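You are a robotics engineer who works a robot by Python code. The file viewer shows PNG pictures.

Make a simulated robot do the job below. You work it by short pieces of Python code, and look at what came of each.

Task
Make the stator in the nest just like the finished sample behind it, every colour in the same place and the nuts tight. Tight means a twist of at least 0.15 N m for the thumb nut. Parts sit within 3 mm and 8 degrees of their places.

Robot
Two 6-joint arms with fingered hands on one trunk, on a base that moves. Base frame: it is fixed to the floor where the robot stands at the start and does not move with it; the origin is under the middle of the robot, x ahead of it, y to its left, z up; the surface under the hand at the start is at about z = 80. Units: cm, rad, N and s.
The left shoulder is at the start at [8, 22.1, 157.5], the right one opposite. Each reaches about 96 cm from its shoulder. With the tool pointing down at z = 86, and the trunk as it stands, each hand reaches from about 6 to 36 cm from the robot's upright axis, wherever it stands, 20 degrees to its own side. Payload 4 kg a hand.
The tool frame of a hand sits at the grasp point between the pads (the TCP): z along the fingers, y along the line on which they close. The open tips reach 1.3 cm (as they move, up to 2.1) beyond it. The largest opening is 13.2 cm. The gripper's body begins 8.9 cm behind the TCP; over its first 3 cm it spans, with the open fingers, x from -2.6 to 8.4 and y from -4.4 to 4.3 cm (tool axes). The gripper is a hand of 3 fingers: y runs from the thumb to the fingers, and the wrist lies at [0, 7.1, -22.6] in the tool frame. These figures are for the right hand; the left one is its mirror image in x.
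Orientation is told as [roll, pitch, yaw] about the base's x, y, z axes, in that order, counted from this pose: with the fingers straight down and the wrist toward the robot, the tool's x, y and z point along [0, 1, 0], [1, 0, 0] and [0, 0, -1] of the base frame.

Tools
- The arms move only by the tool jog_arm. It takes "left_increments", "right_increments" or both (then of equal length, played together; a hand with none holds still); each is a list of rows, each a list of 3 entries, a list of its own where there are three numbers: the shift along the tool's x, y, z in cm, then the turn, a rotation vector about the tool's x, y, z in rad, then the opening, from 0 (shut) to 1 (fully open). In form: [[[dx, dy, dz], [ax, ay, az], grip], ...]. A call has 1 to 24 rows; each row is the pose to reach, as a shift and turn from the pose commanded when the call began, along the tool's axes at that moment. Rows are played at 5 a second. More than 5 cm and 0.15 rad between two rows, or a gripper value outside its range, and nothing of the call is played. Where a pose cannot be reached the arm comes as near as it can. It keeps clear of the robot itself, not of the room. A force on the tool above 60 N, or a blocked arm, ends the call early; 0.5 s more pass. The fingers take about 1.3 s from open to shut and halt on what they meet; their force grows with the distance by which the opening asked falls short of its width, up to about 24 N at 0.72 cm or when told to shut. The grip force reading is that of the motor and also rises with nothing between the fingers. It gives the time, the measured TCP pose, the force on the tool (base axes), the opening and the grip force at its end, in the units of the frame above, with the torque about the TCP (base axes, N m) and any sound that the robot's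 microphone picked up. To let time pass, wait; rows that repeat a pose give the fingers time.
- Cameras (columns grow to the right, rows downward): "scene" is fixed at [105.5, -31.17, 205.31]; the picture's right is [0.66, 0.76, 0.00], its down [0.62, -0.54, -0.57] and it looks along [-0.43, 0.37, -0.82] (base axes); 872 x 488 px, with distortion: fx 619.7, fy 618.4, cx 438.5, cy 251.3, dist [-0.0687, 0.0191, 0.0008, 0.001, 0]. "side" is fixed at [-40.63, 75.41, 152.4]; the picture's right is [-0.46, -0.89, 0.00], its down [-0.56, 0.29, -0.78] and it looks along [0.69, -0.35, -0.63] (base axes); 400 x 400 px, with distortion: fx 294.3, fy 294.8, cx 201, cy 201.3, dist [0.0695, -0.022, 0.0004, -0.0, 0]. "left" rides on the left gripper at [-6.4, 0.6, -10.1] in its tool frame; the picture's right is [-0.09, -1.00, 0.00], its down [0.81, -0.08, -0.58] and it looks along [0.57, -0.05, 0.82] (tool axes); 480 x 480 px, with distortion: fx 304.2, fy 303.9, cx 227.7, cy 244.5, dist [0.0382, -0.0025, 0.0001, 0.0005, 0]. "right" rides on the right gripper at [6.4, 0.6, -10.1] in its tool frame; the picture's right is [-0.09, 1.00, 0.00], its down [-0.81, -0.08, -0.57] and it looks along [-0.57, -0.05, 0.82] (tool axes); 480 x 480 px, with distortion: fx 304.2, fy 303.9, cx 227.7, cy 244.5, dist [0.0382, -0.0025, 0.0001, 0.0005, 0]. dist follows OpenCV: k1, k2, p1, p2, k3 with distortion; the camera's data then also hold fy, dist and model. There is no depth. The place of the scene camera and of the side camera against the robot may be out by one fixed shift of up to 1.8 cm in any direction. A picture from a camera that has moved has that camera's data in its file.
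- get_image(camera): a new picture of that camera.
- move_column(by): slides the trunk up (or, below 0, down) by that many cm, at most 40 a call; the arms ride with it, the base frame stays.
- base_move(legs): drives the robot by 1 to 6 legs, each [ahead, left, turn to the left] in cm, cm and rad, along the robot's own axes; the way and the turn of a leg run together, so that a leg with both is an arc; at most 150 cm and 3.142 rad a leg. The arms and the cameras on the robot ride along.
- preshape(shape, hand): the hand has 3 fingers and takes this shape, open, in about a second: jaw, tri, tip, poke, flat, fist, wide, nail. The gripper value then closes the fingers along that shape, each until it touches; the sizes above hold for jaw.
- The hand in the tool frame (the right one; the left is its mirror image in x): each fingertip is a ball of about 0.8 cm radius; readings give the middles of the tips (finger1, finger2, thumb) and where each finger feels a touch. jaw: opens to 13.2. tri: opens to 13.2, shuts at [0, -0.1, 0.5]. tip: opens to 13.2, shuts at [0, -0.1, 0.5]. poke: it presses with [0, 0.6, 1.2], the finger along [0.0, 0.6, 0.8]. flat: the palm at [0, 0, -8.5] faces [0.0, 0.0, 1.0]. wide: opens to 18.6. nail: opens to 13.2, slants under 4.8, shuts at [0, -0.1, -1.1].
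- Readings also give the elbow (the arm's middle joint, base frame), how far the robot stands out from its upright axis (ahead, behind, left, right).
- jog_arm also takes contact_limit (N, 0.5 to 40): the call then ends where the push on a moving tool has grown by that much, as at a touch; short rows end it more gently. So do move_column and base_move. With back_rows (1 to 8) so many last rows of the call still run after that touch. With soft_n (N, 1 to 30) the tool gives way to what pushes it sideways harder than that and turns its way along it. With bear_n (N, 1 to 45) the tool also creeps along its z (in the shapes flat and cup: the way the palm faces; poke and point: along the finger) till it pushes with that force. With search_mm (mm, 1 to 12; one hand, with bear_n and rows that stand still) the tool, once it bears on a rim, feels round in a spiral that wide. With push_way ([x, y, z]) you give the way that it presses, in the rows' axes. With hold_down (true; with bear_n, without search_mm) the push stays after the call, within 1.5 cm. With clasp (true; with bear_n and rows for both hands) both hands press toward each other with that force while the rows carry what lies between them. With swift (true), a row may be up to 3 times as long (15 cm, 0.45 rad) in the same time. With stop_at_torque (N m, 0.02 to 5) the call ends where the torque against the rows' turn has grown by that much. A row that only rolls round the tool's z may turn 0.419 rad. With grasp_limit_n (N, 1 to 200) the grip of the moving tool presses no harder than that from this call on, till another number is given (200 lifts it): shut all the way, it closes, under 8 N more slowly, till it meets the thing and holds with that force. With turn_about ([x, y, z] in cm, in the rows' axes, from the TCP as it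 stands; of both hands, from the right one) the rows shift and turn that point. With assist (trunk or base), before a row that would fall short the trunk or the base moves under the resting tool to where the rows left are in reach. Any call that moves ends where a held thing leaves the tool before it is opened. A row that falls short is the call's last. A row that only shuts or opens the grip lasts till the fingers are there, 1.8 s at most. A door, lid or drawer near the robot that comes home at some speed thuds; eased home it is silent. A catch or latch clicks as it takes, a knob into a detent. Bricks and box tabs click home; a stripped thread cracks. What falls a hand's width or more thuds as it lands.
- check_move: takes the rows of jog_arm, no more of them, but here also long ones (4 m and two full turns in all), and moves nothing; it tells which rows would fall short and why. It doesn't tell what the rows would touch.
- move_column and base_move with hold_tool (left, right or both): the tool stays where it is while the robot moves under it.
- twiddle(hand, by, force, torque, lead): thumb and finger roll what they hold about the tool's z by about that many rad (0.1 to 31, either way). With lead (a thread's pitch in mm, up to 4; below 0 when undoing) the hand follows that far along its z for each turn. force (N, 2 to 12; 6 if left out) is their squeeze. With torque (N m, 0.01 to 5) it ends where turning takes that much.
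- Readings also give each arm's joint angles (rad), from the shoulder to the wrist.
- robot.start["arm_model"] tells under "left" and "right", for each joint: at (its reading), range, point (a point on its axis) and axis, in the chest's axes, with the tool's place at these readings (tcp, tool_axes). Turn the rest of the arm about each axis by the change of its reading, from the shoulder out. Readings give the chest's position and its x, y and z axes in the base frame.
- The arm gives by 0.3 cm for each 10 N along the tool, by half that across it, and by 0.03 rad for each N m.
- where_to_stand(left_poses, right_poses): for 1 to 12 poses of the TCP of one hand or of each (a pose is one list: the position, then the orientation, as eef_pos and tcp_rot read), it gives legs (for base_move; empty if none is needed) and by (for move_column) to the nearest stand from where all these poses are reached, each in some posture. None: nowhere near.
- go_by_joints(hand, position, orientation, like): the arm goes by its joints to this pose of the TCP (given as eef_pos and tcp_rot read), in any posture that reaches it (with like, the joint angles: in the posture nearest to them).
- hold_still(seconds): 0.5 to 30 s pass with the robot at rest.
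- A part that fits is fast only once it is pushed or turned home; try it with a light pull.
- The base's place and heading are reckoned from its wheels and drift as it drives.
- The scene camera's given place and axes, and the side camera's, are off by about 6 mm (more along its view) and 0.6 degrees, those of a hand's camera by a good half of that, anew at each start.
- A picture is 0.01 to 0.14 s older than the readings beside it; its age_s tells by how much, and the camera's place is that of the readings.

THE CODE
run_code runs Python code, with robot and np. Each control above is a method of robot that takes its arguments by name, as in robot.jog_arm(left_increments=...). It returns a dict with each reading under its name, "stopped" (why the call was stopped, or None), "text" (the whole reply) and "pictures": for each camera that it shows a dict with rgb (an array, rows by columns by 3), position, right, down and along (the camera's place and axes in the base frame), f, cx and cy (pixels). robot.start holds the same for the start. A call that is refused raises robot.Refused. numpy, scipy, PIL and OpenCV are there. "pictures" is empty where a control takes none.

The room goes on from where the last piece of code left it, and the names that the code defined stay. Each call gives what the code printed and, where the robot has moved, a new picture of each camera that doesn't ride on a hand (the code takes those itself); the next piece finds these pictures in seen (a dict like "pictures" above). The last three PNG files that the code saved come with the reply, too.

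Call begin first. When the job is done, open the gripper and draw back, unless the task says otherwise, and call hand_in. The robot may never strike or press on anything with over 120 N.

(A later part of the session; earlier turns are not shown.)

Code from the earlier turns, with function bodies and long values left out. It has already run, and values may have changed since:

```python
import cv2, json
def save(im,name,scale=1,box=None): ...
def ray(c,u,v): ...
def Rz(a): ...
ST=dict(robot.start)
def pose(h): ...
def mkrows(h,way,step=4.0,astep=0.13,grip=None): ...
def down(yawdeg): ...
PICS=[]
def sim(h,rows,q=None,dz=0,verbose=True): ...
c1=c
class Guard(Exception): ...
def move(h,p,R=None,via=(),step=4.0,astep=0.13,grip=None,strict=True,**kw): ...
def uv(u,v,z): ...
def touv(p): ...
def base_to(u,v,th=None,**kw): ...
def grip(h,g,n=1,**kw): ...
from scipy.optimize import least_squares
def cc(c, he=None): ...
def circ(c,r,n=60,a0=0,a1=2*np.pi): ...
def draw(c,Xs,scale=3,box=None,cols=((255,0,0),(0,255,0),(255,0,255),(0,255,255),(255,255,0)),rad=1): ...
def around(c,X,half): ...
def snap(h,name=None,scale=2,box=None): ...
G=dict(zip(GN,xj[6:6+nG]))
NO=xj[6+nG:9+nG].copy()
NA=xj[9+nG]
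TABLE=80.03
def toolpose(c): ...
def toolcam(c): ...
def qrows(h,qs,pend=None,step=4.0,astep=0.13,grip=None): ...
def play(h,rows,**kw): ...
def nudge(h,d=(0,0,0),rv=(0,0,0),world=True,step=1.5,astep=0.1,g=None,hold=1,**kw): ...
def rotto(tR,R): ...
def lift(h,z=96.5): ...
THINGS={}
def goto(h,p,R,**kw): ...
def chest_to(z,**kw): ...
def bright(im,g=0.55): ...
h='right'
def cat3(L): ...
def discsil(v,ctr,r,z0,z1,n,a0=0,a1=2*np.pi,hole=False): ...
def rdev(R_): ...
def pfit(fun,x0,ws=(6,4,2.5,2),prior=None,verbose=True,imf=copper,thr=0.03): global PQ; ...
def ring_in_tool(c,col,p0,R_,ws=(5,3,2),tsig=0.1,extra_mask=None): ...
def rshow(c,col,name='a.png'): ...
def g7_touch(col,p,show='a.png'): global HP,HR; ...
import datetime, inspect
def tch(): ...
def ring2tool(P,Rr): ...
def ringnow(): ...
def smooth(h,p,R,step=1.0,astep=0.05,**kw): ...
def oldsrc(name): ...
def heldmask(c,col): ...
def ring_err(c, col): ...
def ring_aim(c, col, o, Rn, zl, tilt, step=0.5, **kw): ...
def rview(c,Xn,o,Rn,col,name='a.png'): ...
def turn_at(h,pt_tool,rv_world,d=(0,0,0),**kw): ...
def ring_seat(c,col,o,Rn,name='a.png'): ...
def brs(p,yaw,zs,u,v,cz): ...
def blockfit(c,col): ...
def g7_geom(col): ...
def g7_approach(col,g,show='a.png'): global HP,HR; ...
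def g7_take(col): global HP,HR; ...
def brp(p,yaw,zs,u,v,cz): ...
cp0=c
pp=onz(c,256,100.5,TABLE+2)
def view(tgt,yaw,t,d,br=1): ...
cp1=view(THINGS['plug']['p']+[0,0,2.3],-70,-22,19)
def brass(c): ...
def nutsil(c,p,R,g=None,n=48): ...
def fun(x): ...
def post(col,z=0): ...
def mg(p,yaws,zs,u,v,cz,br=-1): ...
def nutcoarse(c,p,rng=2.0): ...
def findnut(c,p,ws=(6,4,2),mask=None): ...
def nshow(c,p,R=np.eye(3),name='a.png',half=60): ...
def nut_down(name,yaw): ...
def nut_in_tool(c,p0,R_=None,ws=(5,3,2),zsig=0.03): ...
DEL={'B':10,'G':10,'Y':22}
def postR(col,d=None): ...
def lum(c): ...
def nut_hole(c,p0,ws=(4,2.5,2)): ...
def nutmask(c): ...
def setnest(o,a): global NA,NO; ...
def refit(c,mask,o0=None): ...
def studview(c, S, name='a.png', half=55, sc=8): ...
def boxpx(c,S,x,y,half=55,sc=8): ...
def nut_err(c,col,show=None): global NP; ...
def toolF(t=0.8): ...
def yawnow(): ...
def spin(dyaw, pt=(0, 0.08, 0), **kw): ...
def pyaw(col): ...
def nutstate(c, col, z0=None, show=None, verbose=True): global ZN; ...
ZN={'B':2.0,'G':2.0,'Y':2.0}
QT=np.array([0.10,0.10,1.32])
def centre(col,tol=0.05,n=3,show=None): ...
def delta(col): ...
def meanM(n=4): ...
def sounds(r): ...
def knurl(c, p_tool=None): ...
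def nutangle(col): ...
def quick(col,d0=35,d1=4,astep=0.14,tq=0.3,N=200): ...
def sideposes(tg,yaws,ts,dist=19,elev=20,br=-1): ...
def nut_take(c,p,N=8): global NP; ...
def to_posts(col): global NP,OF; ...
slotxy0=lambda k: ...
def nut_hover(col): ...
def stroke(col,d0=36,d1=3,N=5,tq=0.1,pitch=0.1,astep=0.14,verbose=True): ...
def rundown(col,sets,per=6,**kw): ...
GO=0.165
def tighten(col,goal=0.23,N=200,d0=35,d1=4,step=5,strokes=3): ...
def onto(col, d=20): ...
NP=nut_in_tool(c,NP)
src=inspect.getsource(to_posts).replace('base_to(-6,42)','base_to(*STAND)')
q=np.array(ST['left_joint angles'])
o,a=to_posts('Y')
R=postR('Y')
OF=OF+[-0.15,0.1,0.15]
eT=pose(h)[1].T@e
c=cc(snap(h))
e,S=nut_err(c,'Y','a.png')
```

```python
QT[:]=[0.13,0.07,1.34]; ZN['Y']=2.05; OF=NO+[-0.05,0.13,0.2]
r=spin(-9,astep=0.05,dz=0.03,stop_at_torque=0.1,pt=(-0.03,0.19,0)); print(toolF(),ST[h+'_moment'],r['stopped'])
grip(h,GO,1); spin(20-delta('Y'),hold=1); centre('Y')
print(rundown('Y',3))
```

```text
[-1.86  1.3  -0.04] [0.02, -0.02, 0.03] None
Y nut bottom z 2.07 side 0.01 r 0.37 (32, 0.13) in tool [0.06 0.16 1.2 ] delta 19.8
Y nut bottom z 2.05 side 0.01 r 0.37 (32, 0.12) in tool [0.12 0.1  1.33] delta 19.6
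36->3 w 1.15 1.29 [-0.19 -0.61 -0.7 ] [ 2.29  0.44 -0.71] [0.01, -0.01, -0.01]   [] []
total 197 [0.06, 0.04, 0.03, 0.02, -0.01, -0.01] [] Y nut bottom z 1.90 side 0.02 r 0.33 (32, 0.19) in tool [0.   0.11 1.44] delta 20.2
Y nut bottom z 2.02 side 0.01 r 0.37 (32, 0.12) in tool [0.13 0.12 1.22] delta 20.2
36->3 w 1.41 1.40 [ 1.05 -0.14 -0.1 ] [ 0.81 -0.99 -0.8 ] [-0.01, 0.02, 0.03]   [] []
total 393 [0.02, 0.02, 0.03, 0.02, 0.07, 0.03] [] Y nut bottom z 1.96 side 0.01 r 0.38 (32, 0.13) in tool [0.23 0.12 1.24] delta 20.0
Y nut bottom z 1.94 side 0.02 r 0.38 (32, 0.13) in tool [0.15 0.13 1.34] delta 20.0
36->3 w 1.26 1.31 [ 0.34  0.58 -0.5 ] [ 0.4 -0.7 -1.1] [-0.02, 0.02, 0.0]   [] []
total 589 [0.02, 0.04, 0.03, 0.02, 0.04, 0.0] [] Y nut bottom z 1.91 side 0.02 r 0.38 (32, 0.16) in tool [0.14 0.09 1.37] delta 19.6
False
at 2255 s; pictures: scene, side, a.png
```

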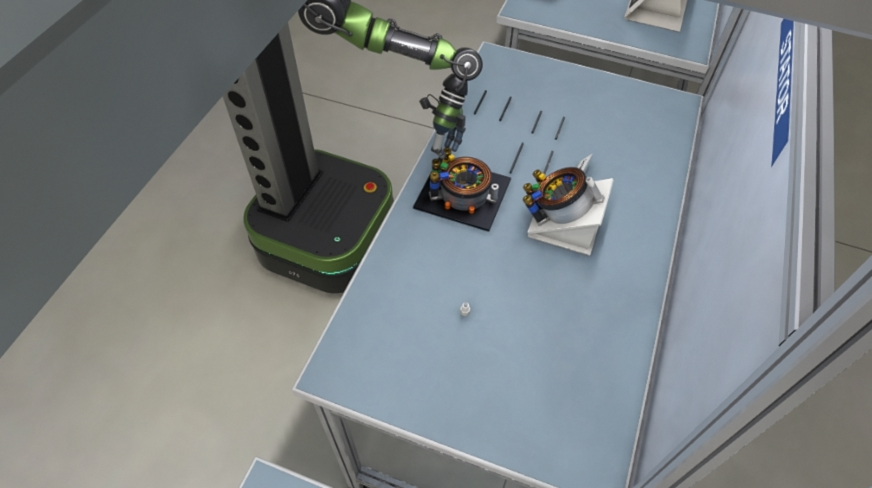

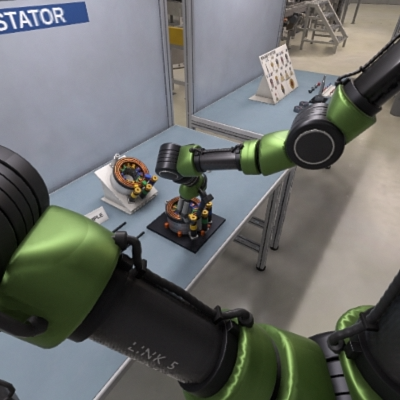

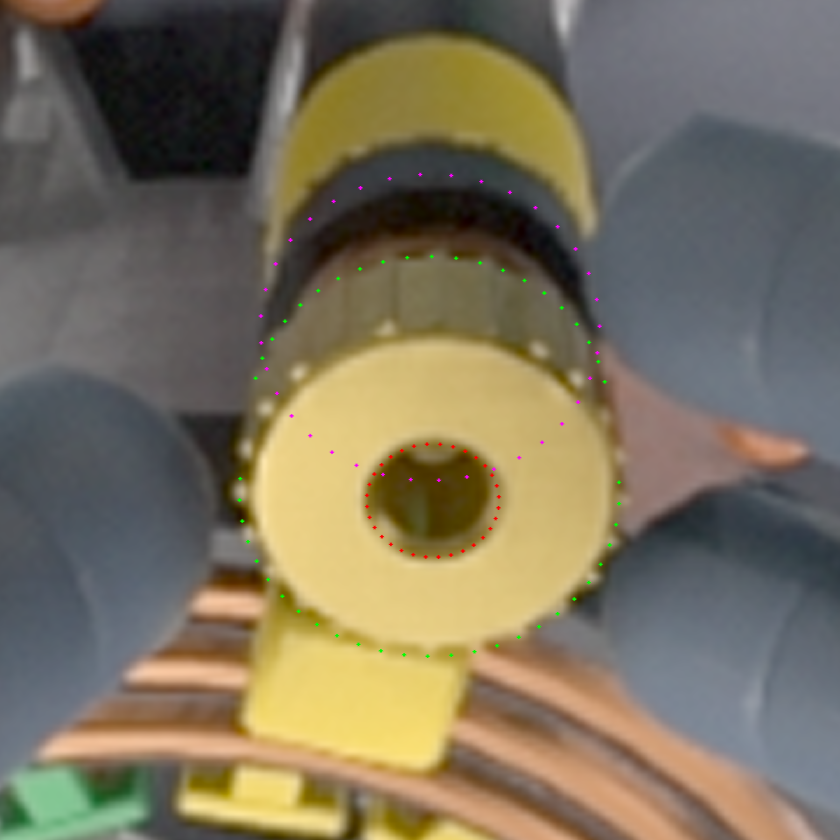

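```python
print(rundown('Y',5))
```

```text
36->3 w 1.33 1.32 [1.19 0.19 0.9 ] [ 1.61 -0.58  0.19] [0.05, -0.03, 0.03]   [] []
total 788 [0.07, 0.01, 0.01, 0.01, 0.07, 0.03] [] Y nut bottom z 1.87 side 0.01 r 0.37 (32, 0.21) in tool [0.04 0.15 1.27] delta 19.7
Y nut bottom z 1.85 side 0.01 r 0.38 (32, 0.23) in tool [0.14 0.07 1.39] delta 19.7
36->3 w 1.12 1.11 [-0.76 -1.22 -0.2 ] [ 1.72 -1.77 -0.32] [0.01, -0.02, 0.0]   [] []
total 984 [0.05, -0.01, -0.04, 0.0, -0.01, 0.0] [] Y nut bottom z 1.78 side 0.01 r 0.38 (32, 0.19) in tool [0.24 0.11 1.39] delta 20.0
Y nut bottom z 1.79 side 0.01 r 0.38 (32, 0.17) in tool [0.08 0.07 1.4 ] delta 20.0
36->3 w 1.22 1.18 [-0.26 -0.89  0.1 ] [-1.82  2.08 -1.4 ] [0.01, -0.02, 0.01]   [] []
total 1179 [0.06, 0.05, -0.01, 0.02, 0.03, 0.01] [] Y nut bottom z 1.75 side 0.00 r 0.38 (32, 0.24) in tool [0.11 0.03 1.38] delta 20.2
36->3 w 1.27 1.13 [-0.42 -0.28 -0.2 ] [ 1.49  0.62 -0.2 ] [0.03, 0.01, 0.0]   [] []
total 1375 [0.01, 0.01, 0.04, 0.03, 0.02, 0.0] [] Y nut bottom z 1.69 side 0.02 r 0.38 (32, 0.28) in tool [0.02 0.13 1.38] delta 19.9
Y nut bottom z 1.68 side 0.01 r 0.38 (32, 0.25) in tool [0.2  0.13 1.27] delta 20.0
36->4 w 1.23 1.29 [ 0.41 -0.09  0.3 ] [ 0.59  0.51 -0.  ] [0.02, 0.02, 0.06]   [] []
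total 1570 [0.03, 0.07, 0.02, 0.02, 0.07, 0.06] [] Y nut bottom z 1.63 side 0.02 r 0.39 (32, 0.28) in tool [0.21 0.07 1.27] delta 19.7
Y nut bottom z 1.65 side 0.02 r 0.39 (32, 0.31) in tool [0.15 0.11 1.27] delta 19.5
False
at 2411 s; pictures: scene, side, a.png
```

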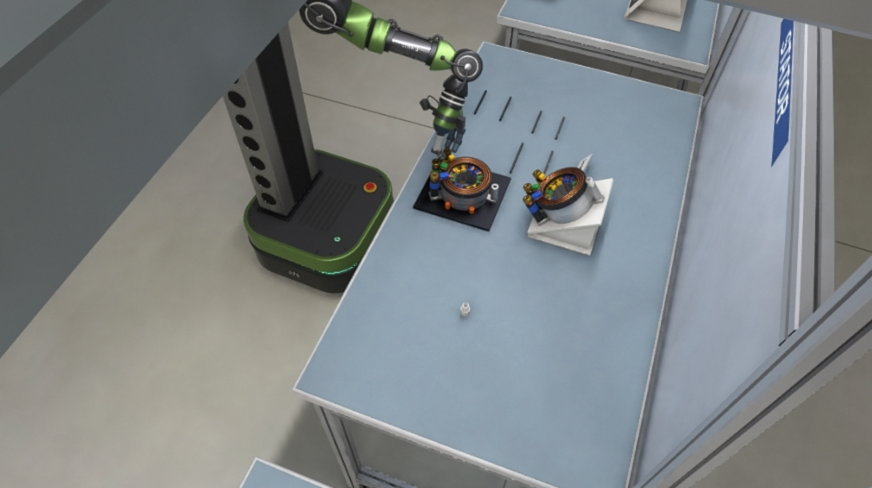

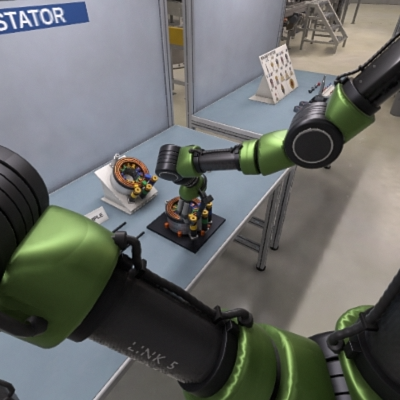

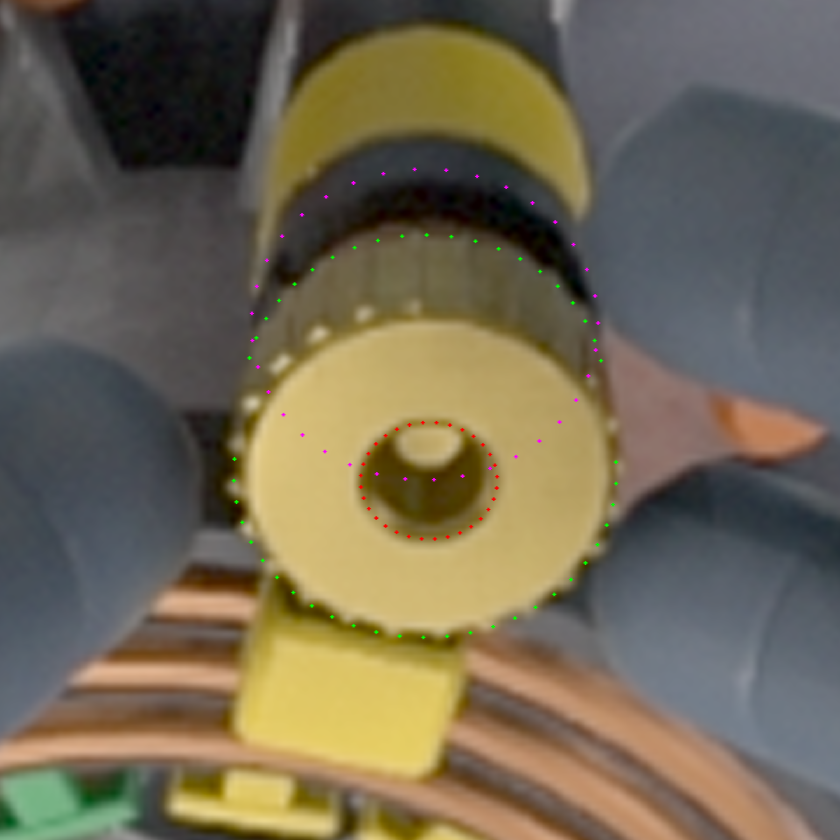

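```python
QT[:]=[0.14,0.04,1.22]
print(tighten('Y',strokes=6))
```

```text
twist/nut turn: ['0.07/3.7', '0.05/4.6', '0.03/5.1', '0.05/3.3', '0.06/4.7', '0.09/4.1'] sum 25.5 grip 23.8 [-0.83 -2.38  2.7 ] ['right_touch: [[0.78, 0.88, 0.52], [-0.77, 0.97, 0.43], [0.06, -0.89, 0.33]]']
twist/nut turn: ['0.09/0.4', '0.10/9.0', '0.09/-0.5', '0.15/4.7', '0.12/4.3', '0.15/3.3'] sum 21.2 grip 23.7 [ 2.68 -3.02  0.1 ] ['right_touch: [[0.78, 0.82, 0.42], [-0.84, 0.88, 0.38], [-0.04, -0.94, 0.32]]']
twist/nut turn: ['0.09/2.4', '0.13/2.7', '0.14/2.3', '0.14/3.9', '0.19/2.9', '0.14/0.7'] sum 14.9 grip 24.2 [ 3.23  2.78 -0.22] ['right_touch: [[0.8, 0.66, 0.42], [-0.78, 0.63, 0.54], [-0.12, -1.12, 0.16]]']
twist/nut turn: ['0.06/1.7', '0.16/0.3', '0.16/3.8', '0.18/2.5', '0.14/0.8', '0.20/0.1'] sum 9.2 grip 23.4 [ 4.85 -1.33  0.12] ['right_touch: [[0.68, 0.7, 0.38], [-0.84, 1.02, 0.43], [-0.02, -0.95, 0.2]]']
twist/nut turn: ['0.10/-3.3', '0.13/-0.2', '0.11/3.1', '0.16/-0.6', '0.15/0.6', '0.21/-0.2'] sum -0.6 grip 23.7 [ 4.9   3.25 -0.15] ['right_touch: [[0.76, 0.59, 0.45], [-0.81, 0.84, 0.46], [0.01, -1.0, 0.12]]']
True
at 2494 s; pictures: scene, side
```

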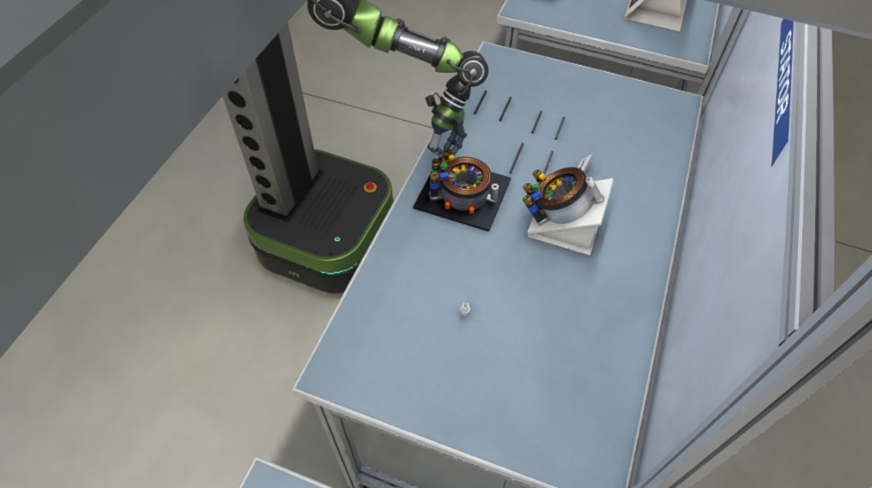

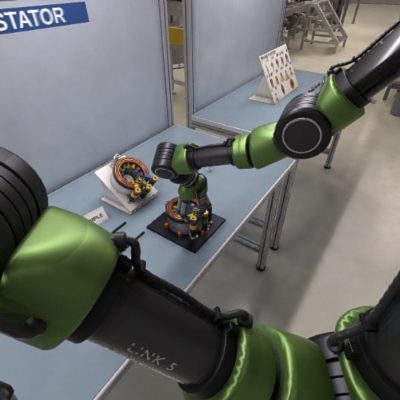

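```python
print(tighten('Y',strokes=2))
grip(h,GO,1,grasp_limit_n=8); spin(20-delta('Y'),hold=1); centre('Y',n=1); nudge(h,[0,0,5],step=0.6); grip(h,0.7,1)
R=down(150); move(h,NO+[0,0,9]+R@[1.5,0,0],R,via=[(pose(h)[0]+[0,0,2],None)]); c=cc(snap(h)); save(bright(c['rgb']),'a.png',2)
```

```text
twist/nut turn: ['0.08/-1.8', '0.13/1.1', '0.17/-1.1', '0.11/-0.6', '0.18/1.5', '0.11/1.5'] sum 0.5 grip 24.1 [ 8.19 -1.35 -1.45] ['right_touch: [[0.71, 0.42, 0.12], [-0.81, 0.96, 0.54], [-0.06, -0.94, 0.23]]']
True
Y nut bottom z 1.61 side 0.01 r 0.39 (32, 0.31) in tool [0.03 0.05 1.19] delta 20.0
Y nut bottom z 1.61 side 0.01 r 0.39 (32, 0.24) in tool [ 0.06 -0.03  1.19] delta 20.0
at 2521 s; pictures: scene, side, a.png
```

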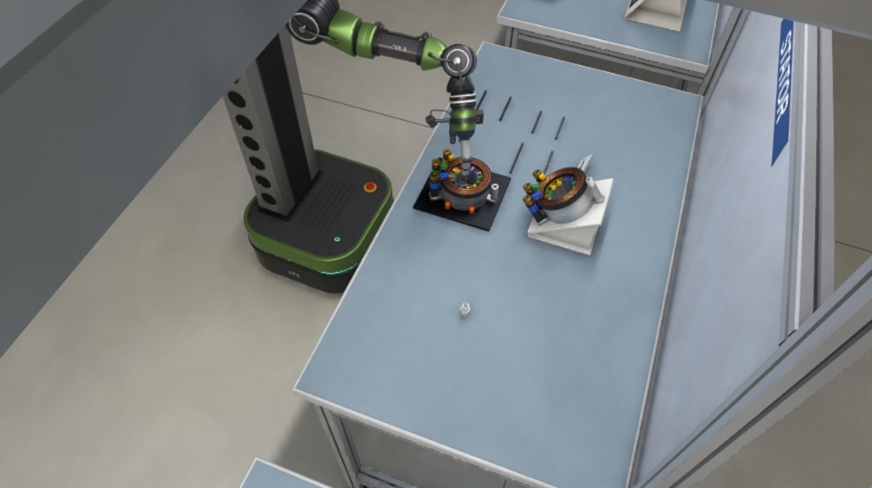

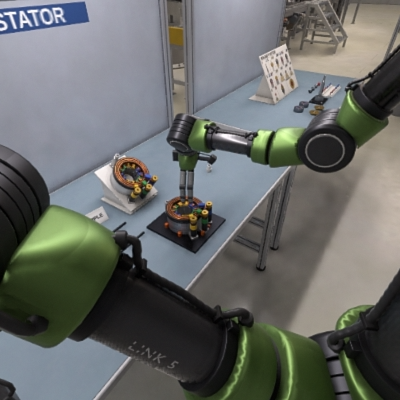

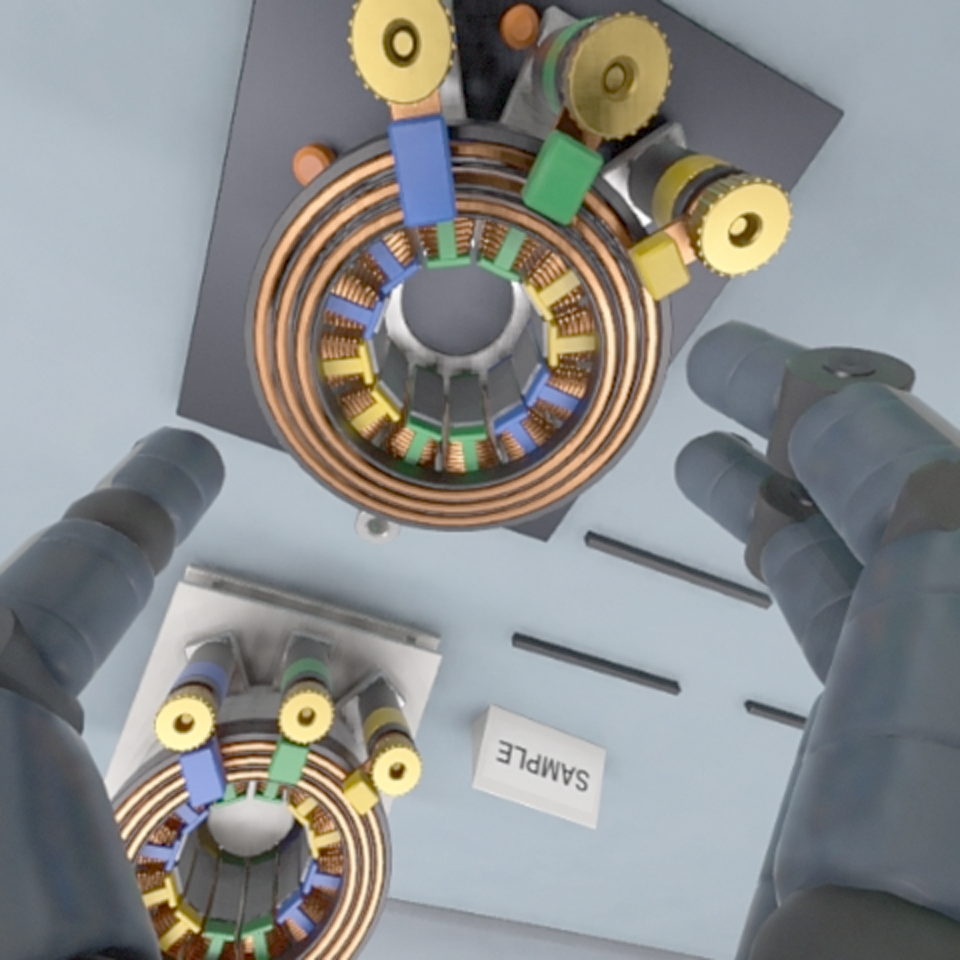

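```python
b=around(cp1,np.r_[pp[:2],TABLE+2.3],60); f_=lambda x,y:(b[0]-.5+(x+.5)/8,b[1]-.5+(y+.5)/8)
# centres of the discs in the enlarged oblique view, and their widths
for n,(x,y,w) in dict(tip=(494,668,112),head=(493,612,196),base=(483,437,272)).items():
    o_,d_=ray(cp1,*f_(x,y)); o0,d0=ray(cp0,*{'tip':(257,107),'head':(256.3,105.5),'base':(255.7,102)}[n])
    t=np.linalg.lstsq(np.stack([d_,-d0],1),o0-o_,rcond=None)[0]; P=o_+t[0]*d_; print(n,P-[0,0,TABLE],'r %.2f'%(w/16*((P-o_)@cp1['along'])/304.2),np.linalg.norm(P-o0-t[1]*d0))
def tube(z=0): return NO+Rz(NA)@[G['tx'],0,z]
for (u,v,cz) in ((6,28,152),(8,24,152),(4,24,152),(8,20,152),(4,28,157)):
    print(u,v,cz,'plug',[mg(THINGS['plug']['p'],(y,),(82.5,91),u,v,cz) for y in (120,150,180)],'tube',[mg(tube(),(y,),(88,95),u,v,cz) for y in (150,180,210,240)])
```

```text
tip [57.96 23.12  3.87] r 0.43 0.035332536327763585
head [57.96 23.11  3.37] r 0.76 0.06070040010052958
base [57.88 23.1   1.66] r 1.12 0.028348659294680924
6 28 152 plug [0.52, 0.65, 0.22] tube [0.31, 0.61, 0.4, -1]
8 24 152 plug [0.45, 0.58, 0.32] tube [0.26, 0.56, 0.51, -1]
4 24 152 plug [0.48, 0.7, 0.34] tube [0.32, 0.62, 0.47, -1]
8 20 152 plug [0.39, 0.59, 0.43] tube [0.25, 0.54, 0.59, -1]
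4 28 157 plug [-1, 0.34, 0.29] tube [0.45, 0.68, 0.44, -1]
at 2521 s; pictures: none, as the robot has not moved
```

```python
goto(h,uv(39,12,104),down(150),br=-1); grip(h,0.25,1)
base_to(6,24); chest_to(152); print('left',touv(pose('left')[0]),'right',touv(pose(h)[0]))
PL=dict(rh=0.75,z0=1.66,z1=3.37,rt=0.42,z2=3.87,rb=1.11)
p=np.r_[THINGS['plug']['p'][:2],TABLE]; R=down(160)
goto(h,p+[0,0,8],R,br=-1); c=cc(snap(h))
def plugshow(c,p,Rr=np.eye(3),name='a.png',half=60):
    d=dict(c); d['rgb']=c['rgb']; v=Rr.T@(np.array(c['position'])-p)
    Xs=[circ([0,0,PL['z2']],PL['rt'],20)[0],discsil(v,[0,0],PL['rh'],PL['z0'],PL['z1'],32)[0],discsil(v,[0,0],PL['rb'],0,PL['z0'],32)[0]]
    save(draw(d,[X@Rr.T+p for X in Xs],7,around(c,p+Rr@[0,0,2.5],half),rad=1.4),name)
plugshow(c,p)
```

```text
base uv [ 6.16 23.81] hd 29.0 None
chest z 152.01 None
left [ 47.57  64.6  113.89] right [ 60.62 -10.26  98.84]
at 2530 s; pictures: scene, side, a.png
```

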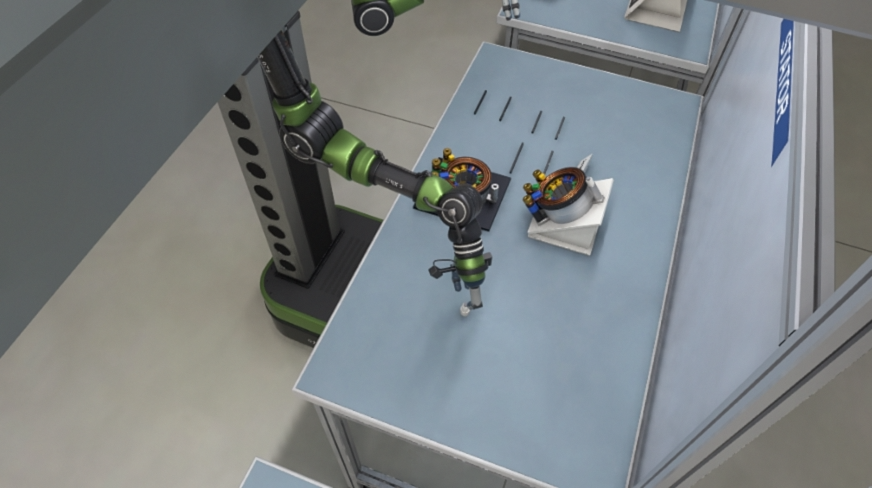

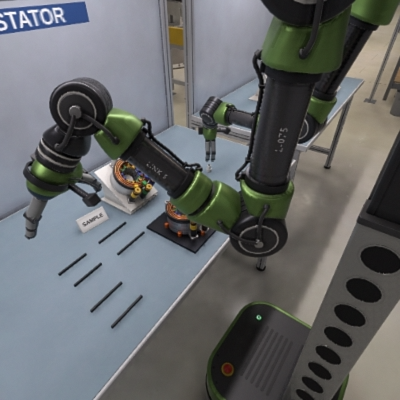

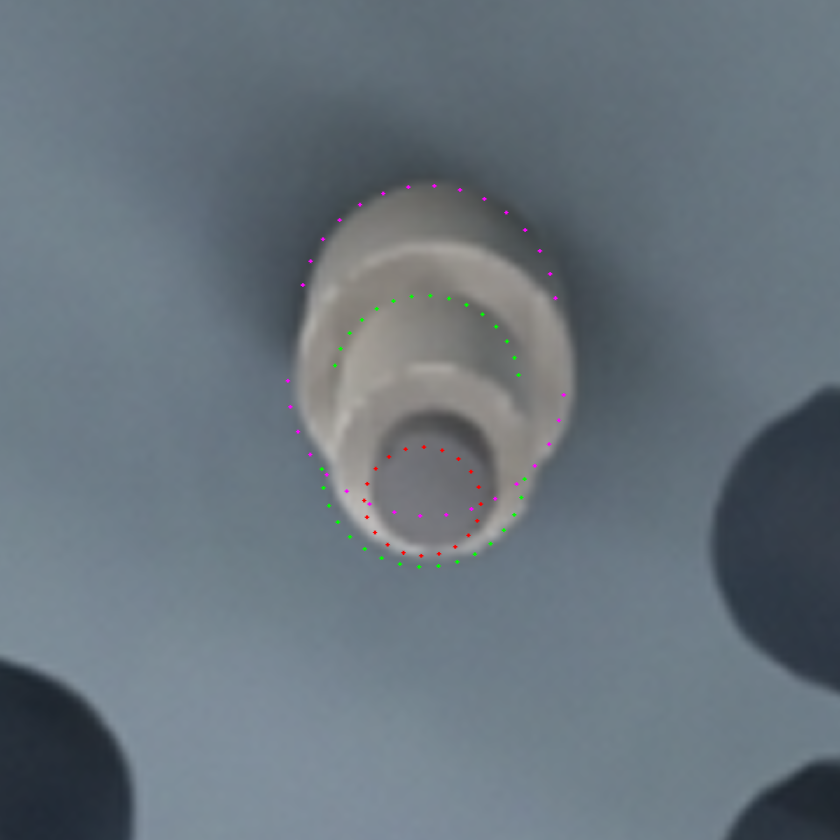

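```python
cl=cc([p_ for p_ in PICS if p_['cam']=='right'][-2]); print(touv(cl['position']))
c1c=cc(c1) if not c1['cam'].endswith('*') else c1
for n,pa,pb in (('B',(185,722),(378,350)),('G',(307,715),(487,327)),('Y',(397,769),(591,366))):
    o_,d_=ray(cl,pa[0]/2,pa[1]/2); o0,d0=ray(c1c,pb[0]/2,pb[1]/2); t=np.linalg.lstsq(np.stack([d_,-d0],1),o0-o_,rcond=None)[0]; P=o_+t[0]*d_; print(n,touv(P),np.linalg.norm(P-o0-t[1]*d0))
print('tube',touv(tube()))
```

```text
[ 42.16  23.1  105.81]
B [64.45 23.25 92.28] 2.3913693856922205
G [63.37 27.36 91.47] 2.3487667270567725
Y [64.32 31.61 92.09] 2.3129025551289453
tube [57.16 27.07 86.65]
at 2530 s; pictures: none, as the robot has not moved
```

```python
D=[ray(cl,x/2,y/2) for x,y in ((185,722),(307,715),(397,769))]
def res(t):
    P=[o_+d_*k for (o_,d_),k in zip(D,t)]; return [np.linalg.norm(P[0]-P[1])-4.72,np.linalg.norm(P[1]-P[2])-4.72,np.linalg.norm(P[0]-P[2])-9.05,(P[0][2]-P[2][2])*0.5]
t=least_squares(res,[27,26,27]).x; print(t,res(t))
for (o_,d_),k in zip(D,t): print(touv(o_+d_*k))
```

```text
[28.55 28.18 29.62] [np.float64(0.010750087022591615), np.float64(0.00023342243951063324), np.float64(-0.0057486041236938235), np.float64(0.005832636847380002)]
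[66.56 23.26 91.  ]
[65.19 27.72 90.24]
[66.1  32.29 90.99]
at 2530 s; pictures: none, as the robot has not moved
```

```python
def plugsil(c,p,Rr,base=True):
    v=Rr.T@(np.array(c['position'])-p); X,T,N=discsil(v,[0,0],PL['rt'],PL['z1'],PL['z2'],24); out=[(X,T,-N)]
    X,T,N=discsil(v,[0,0],PL['rh'],PL['z0'],PL['z1'],32); k=X[:,2]>PL['z1']-.01 if base else np.ones(len(X),bool); out.append((X[k],T[k],N[k]))
    if base: X,T,N=discsil(v,[0,0],PL['rb'],0,PL['z0'],32); vd=v[:2]/np.linalg.norm(v[:2]); k=np.abs(N[:,:2]@vd)<0.45; out.append((X[k],T[k],N[k]))
    X,T,N=cat3(out); return X@Rr.T+p,T@Rr.T,N@Rr.T
def findplug(c,p,ws=(5,3,2)):
    x=pfit(lambda x:[(c,*plugsil(c,p+[x[0],x[1],0],np.eye(3)))],[0,0],ws,imf=lum,thr=0.01,verbose=False); print('plug',x,PQ); return p+[x[0],x[1],0]
p=findplug(c,p)
for up in (5.6,4.3,3.3):
    tp,tR=toolpose(c); r=nudge(h,p+[0,0,up]-R@[0,0.25,0]-tp,rotto(tR,R),step=0.6,contact_limit=2)
    if r['stopped']: raise Guard('early touch')
    c=cc(snap(h)); p=findplug(c,p); tp,tR=toolpose(c); print('in tool',tR.T@(p-tp))
plugshow(c,p); THINGS['plug']['p']=p
```

```text
plug [-0.1  -0.03] (51, 0.17)
Traceback (most recent call last):
  File "code218", line 12, in <module>
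    c=cc(snap(h)); p=findplug(c,p); tp,tR=toolpose(c); print('in tool',tR.T@(p-tp))
                     ~~~~~~~~^^^^^
  File "code218", line 7, in findplug
    x=pfit(lambda x:[(c,*plugsil(c,p+[x[0],x[1],0],np.eye(3)))],[0,0],ws,imf=lum,thr=0.01,verbose=False); print('plug',x,PQ); return p+[x[0],x[1],0]
  File "code110", line 18, in pfit
    s=least_squares(res,x,x_scale='jac',max_nfev=30); x=s.x
  File "code110", line 15, in res
    r=np.concatenate([((proj(l[0],l[1][ok])-e[ok])*n[ok]).sum(1) for l,(e,n,ok) in zip(fun(x),E) if ok.any()]); fs=max(0.5,w/4)
                                  ~~~~^^^^
IndexError: boolean index did not match indexed array along axis 0; size of axis is 49 but size of corresponding boolean axis is 50
at 2532 s; pictures: scene, side
```

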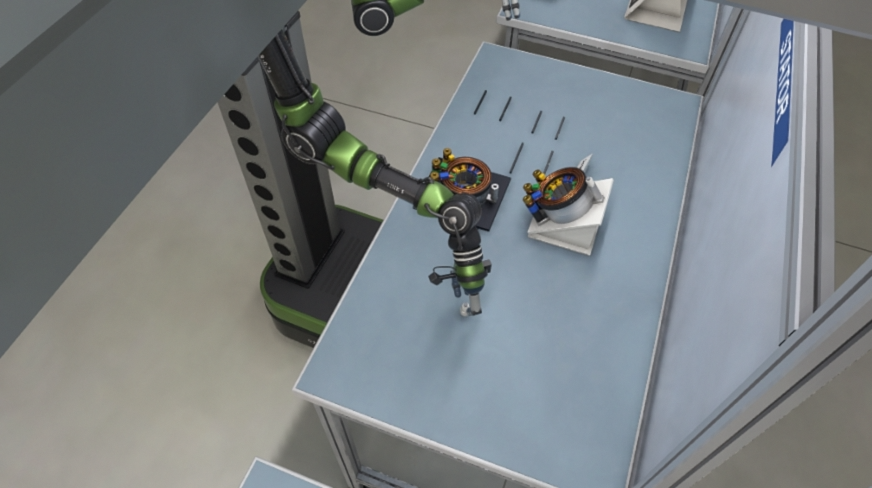

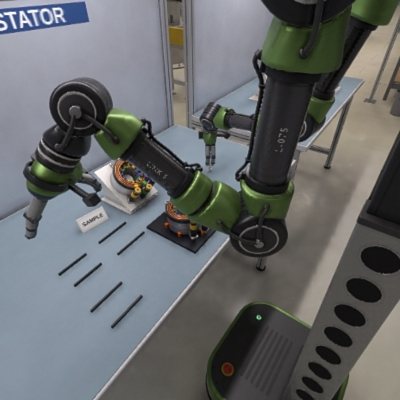

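```python
def findplug(c,p,ws=(5,3,2)):
    X,T,N=plugsil(c,p,np.eye(3))
    x=pfit(lambda x:[(c,X+[x[0],x[1],0],T,N)],[0,0],ws,imf=lum,thr=0.01,verbose=False); print('plug',x,PQ); return p+[x[0],x[1],0]
p=findplug(c,p)
for up in (4.3,3.3):
    tp,tR=toolpose(c); r=nudge(h,p+[0,0,up]-R@[0,0.25,0]-tp,rotto(tR,R),step=0.6,contact_limit=2)
    if r['stopped']: raise Guard('early touch')
    c=cc(snap(h)); p=findplug(c,p); tp,tR=toolpose(c); print('in tool',tR.T@(p-tp))
plugshow(c,p); THINGS['plug']['p']=p
```

```text
plug [ 0.12 -0.05] (50, 0.18)
plug [-0.03  0.12] (42, 0.19)
in tool [-0.13  0.19  4.55]
plug [-0.06 -0.09] (43, 0.16)
in tool [0.16 0.33 3.25]
at 2534 s; pictures: scene, side, a.png
```

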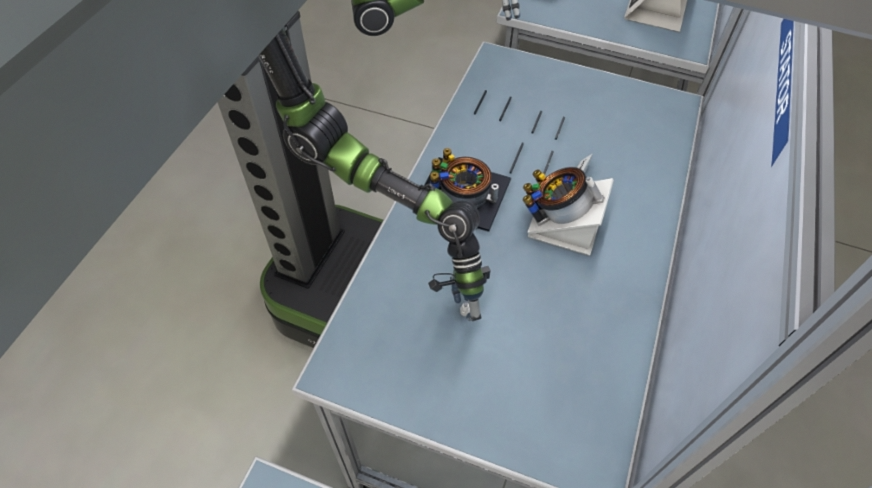

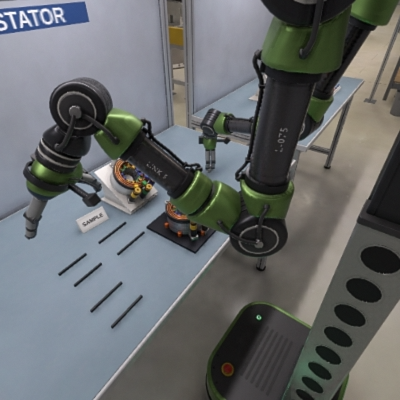

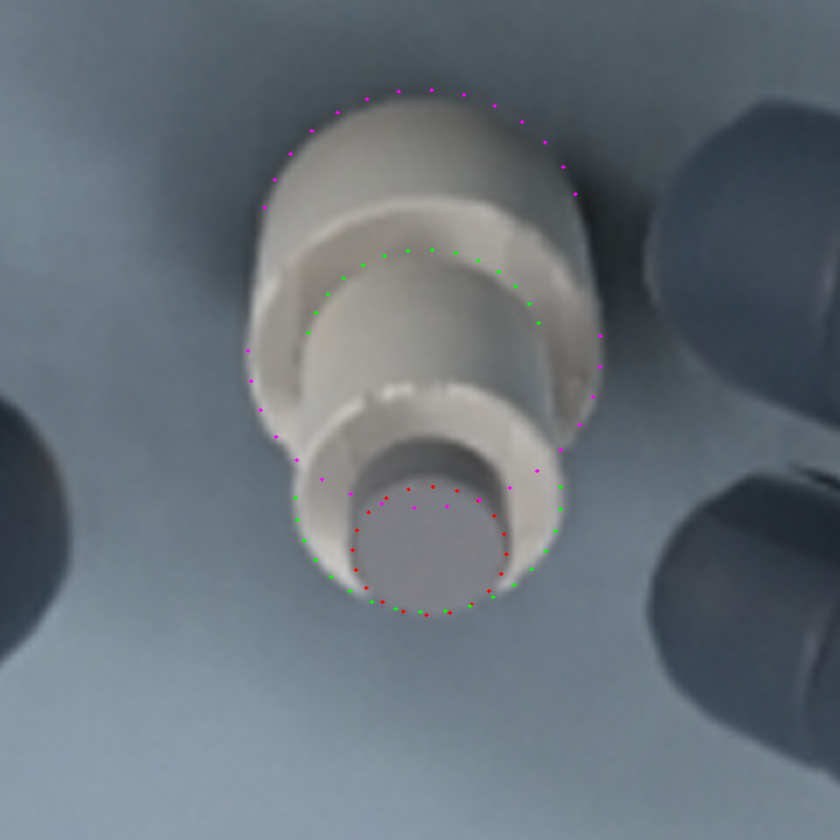

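```python
nudge(h,[0.11,0.07,0],world=False); c=cc(snap(h)); p=findplug(c,p); tp,tR=toolpose(c); print('in tool',tR.T@(p-tp))
grip(h,0.0,1,grasp_limit_n=4); print(toolF(),ST[h+'_grip_width'],ST[h+'_grip_force'],tch(),ST[h+'_fingertips'])
c=cc(snap(h)); plugshow(c,p,name='b.png')
r=nudge(h,[0,0,0.9],step=0.08,contact_limit=3); print(toolF(),ST[h+'_grip_width'],tch())
c=cc(snap(h)); plugshow(c,p)
```

```text
plug [0.08 0.07] (39, 0.14)
in tool [-0.02  0.3   3.2 ]
[-0.22 -0.06 -0.09] 0.6 3.2 ['right_touch: [[0.46, 0.58, 0.48], [-0.52, 0.65, 0.59], [-0.14, -0.59, 0.25]]'] [[1.19, 0.81, 0.41], [-1.19, 1.08, 0.62], [-0.09, -1.34, 0.4]]
[-0.32  0.04  0.07] 0.59 ['right_touch: [[0.47, 0.52, 0.48], [-0.6, 0.63, 0.59], [-0.05, -0.58, 0.27]]']
at 2541 s; pictures: scene, side, b.png, a.png
```

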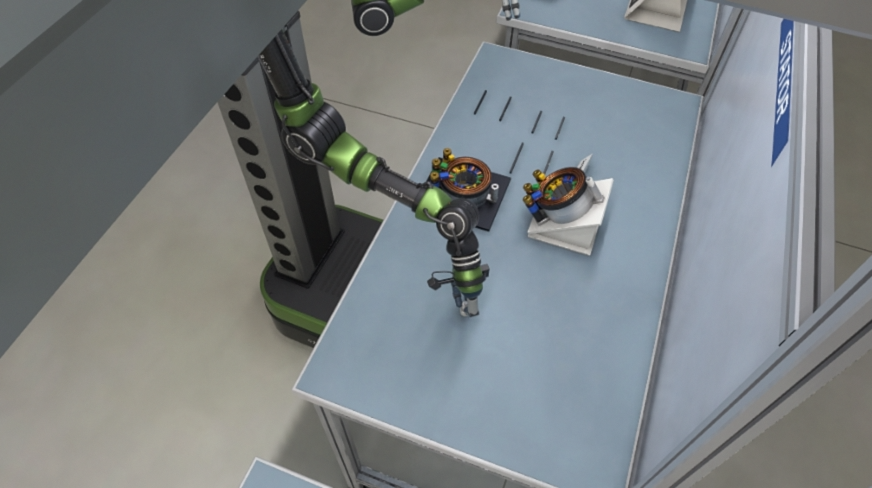

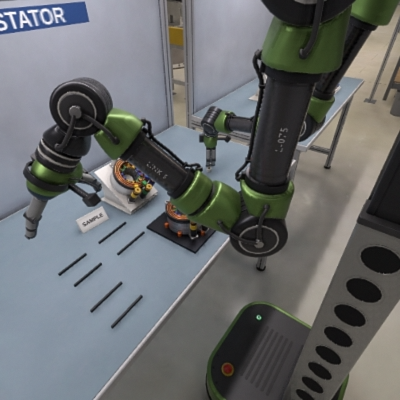

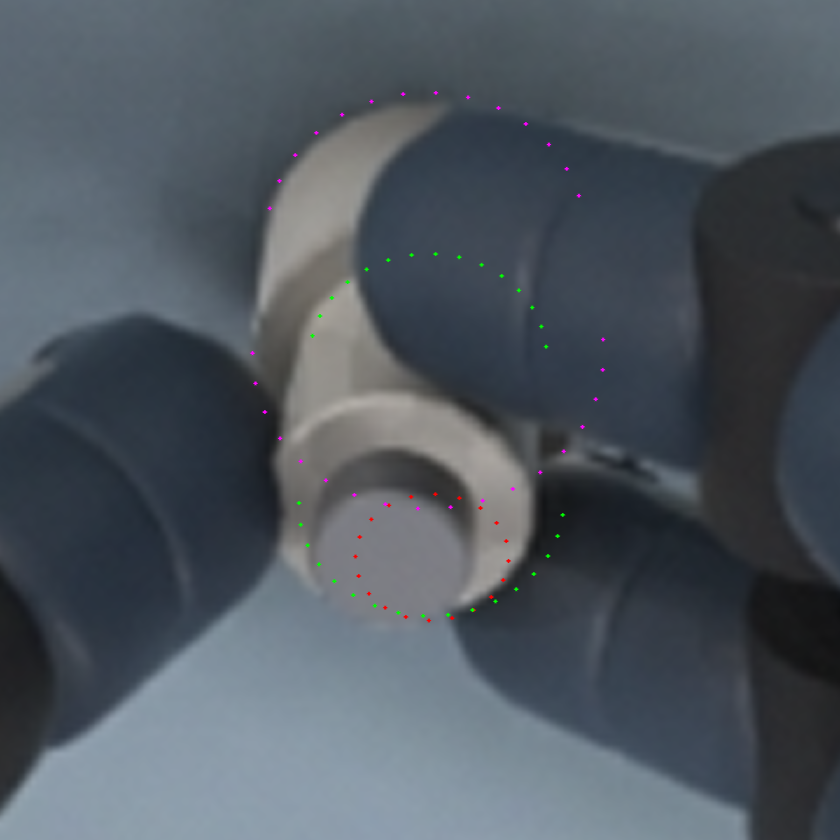

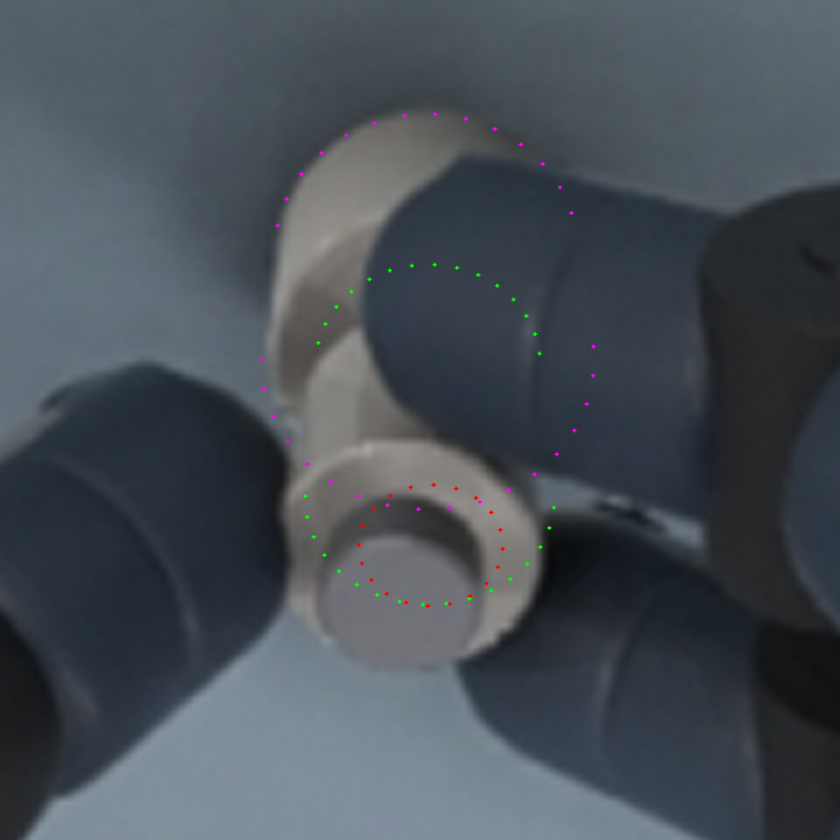

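```python
r=nudge(h,[0,0,-0.88],step=0.08,contact_limit=2); grip(h,0.2,2); c=cc(snap(h)); p=findplug(c,p); tp,tR=toolpose(c); e=tR.T@(p-tp); print('in tool',e)
t=toolcam(c); pt=findplug(t,e) if False else None
nudge(h,[0.02,e[1]-0.1,0],world=False); c=cc(snap(h)); p=findplug(c,p); tp,tR=toolpose(c); e=tR.T@(p-tp); print('in tool',e); cpa=c; plugshow(c,p,name='b.png')
grip(h,0.0,1,grasp_limit_n=4); print(toolF(),ST[h+'_grip_width'],ST[h+'_grip_force'],tch(),ST[h+'_fingertips'])
c=cc(snap(h)); plugshow(c,p)
```

```text
plug [0.01 0.04] (40, 0.23)
in tool [-0.02  0.22  3.24]
plug [-0.03 -0.07] (40, 0.2)
in tool [-0.01  0.15  3.27]
[0.3  0.04 0.25] 0.49 2.5 ['right_touch: [[0.55, 0.53, 0.41], [-0.71, 0.64, 0.47], [-0.03, -0.52, 0.42]]'] [[1.14, 0.8, 0.46], [-1.21, 1.22, 0.5], [0.03, -1.31, 0.42]]
at 2548 s; pictures: scene, side, b.png, a.png
```

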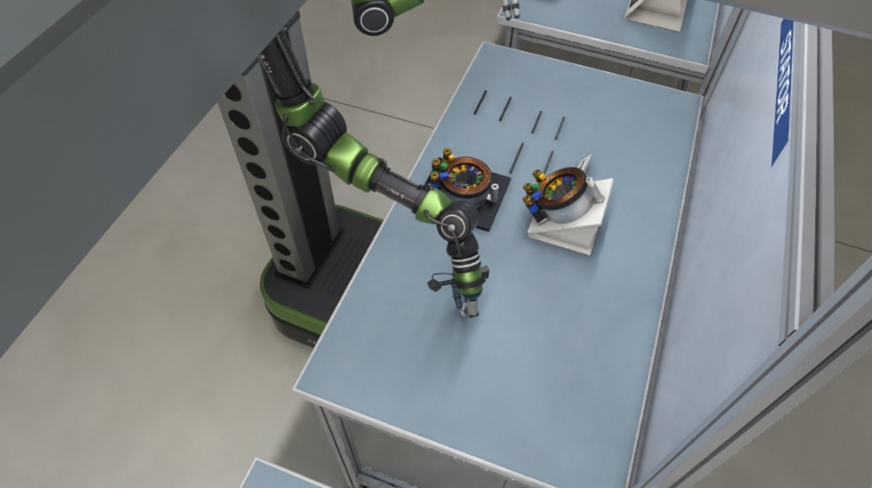

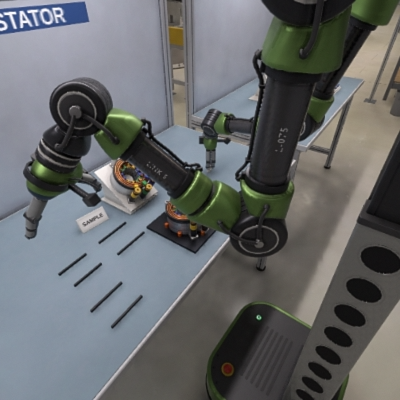

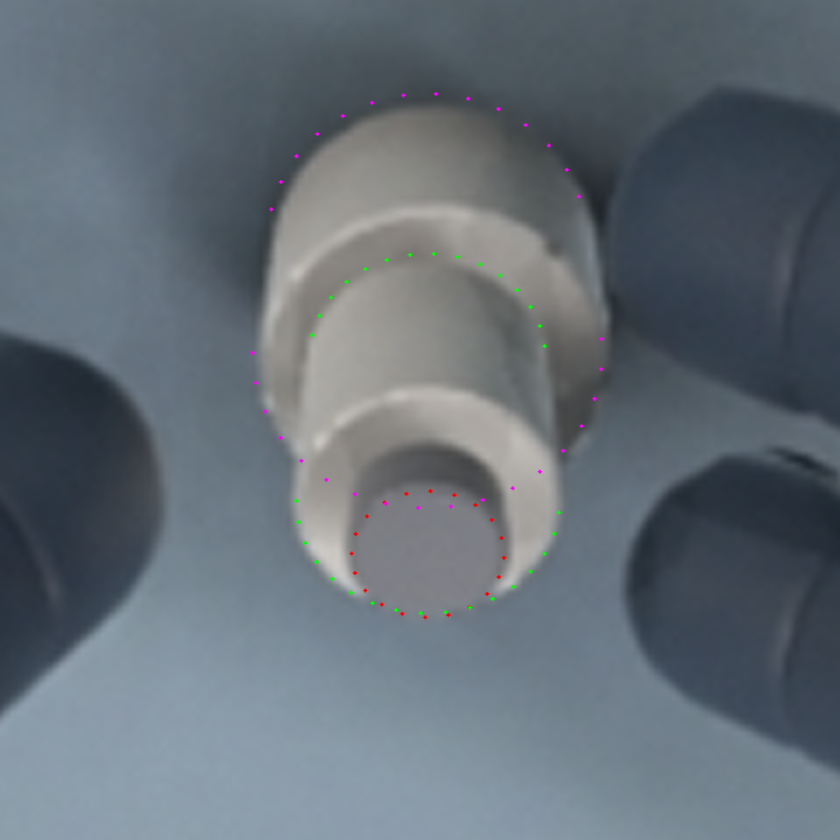

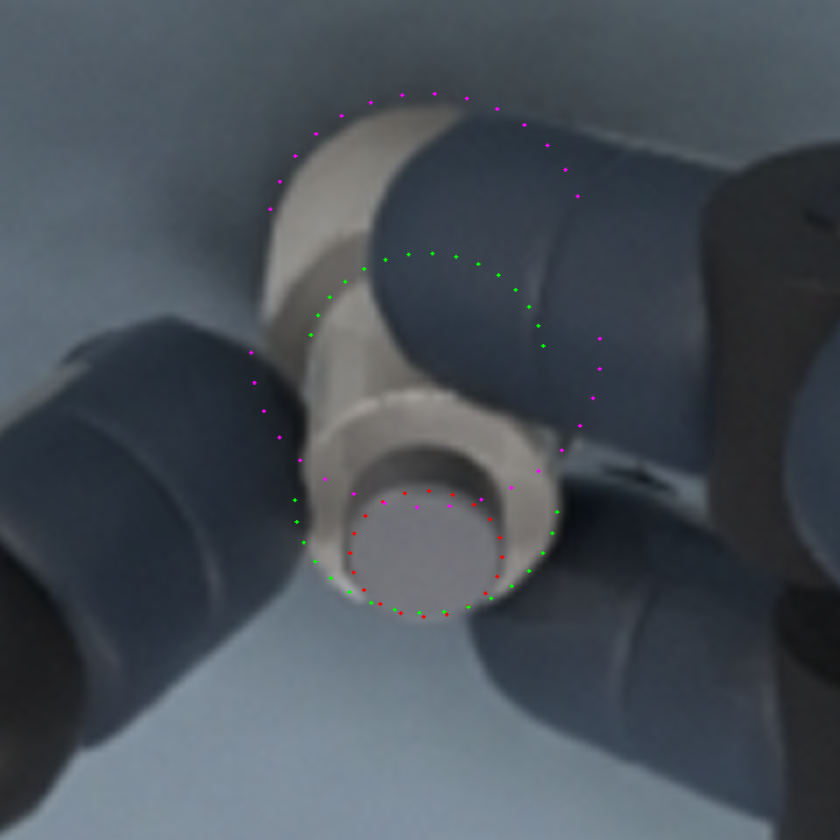

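```python
cpb=c
r=nudge(h,[0,0,2.2],step=0.12,contact_limit=3); print(toolF(),ST[h+'_grip_width'],tch()); nudge(h,[0,0,3],step=0.5)
c=cc(snap(h)); print(ST[h+'_grip_width'],tch())
save(np.hstack([cv2.resize(bright(k['rgb'])[140:270,180:280],None,fx=6,fy=6,interpolation=cv2.INTER_CUBIC) for k in (cpb,c)]),'a.png')
```

```text
[ 0.04  0.17 -0.01] 0.44 ['right_touch: [[0.59, 0.54, 0.46], [-0.69, 0.62, 0.46], [-0.03, -0.48, 0.45]]']
0.44 ['right_touch: [[0.57, 0.44, 0.49], [-0.68, 0.67, 0.57], [-0.08, -0.46, 0.42]]']
at 2555 s; pictures: scene, side, a.png
```

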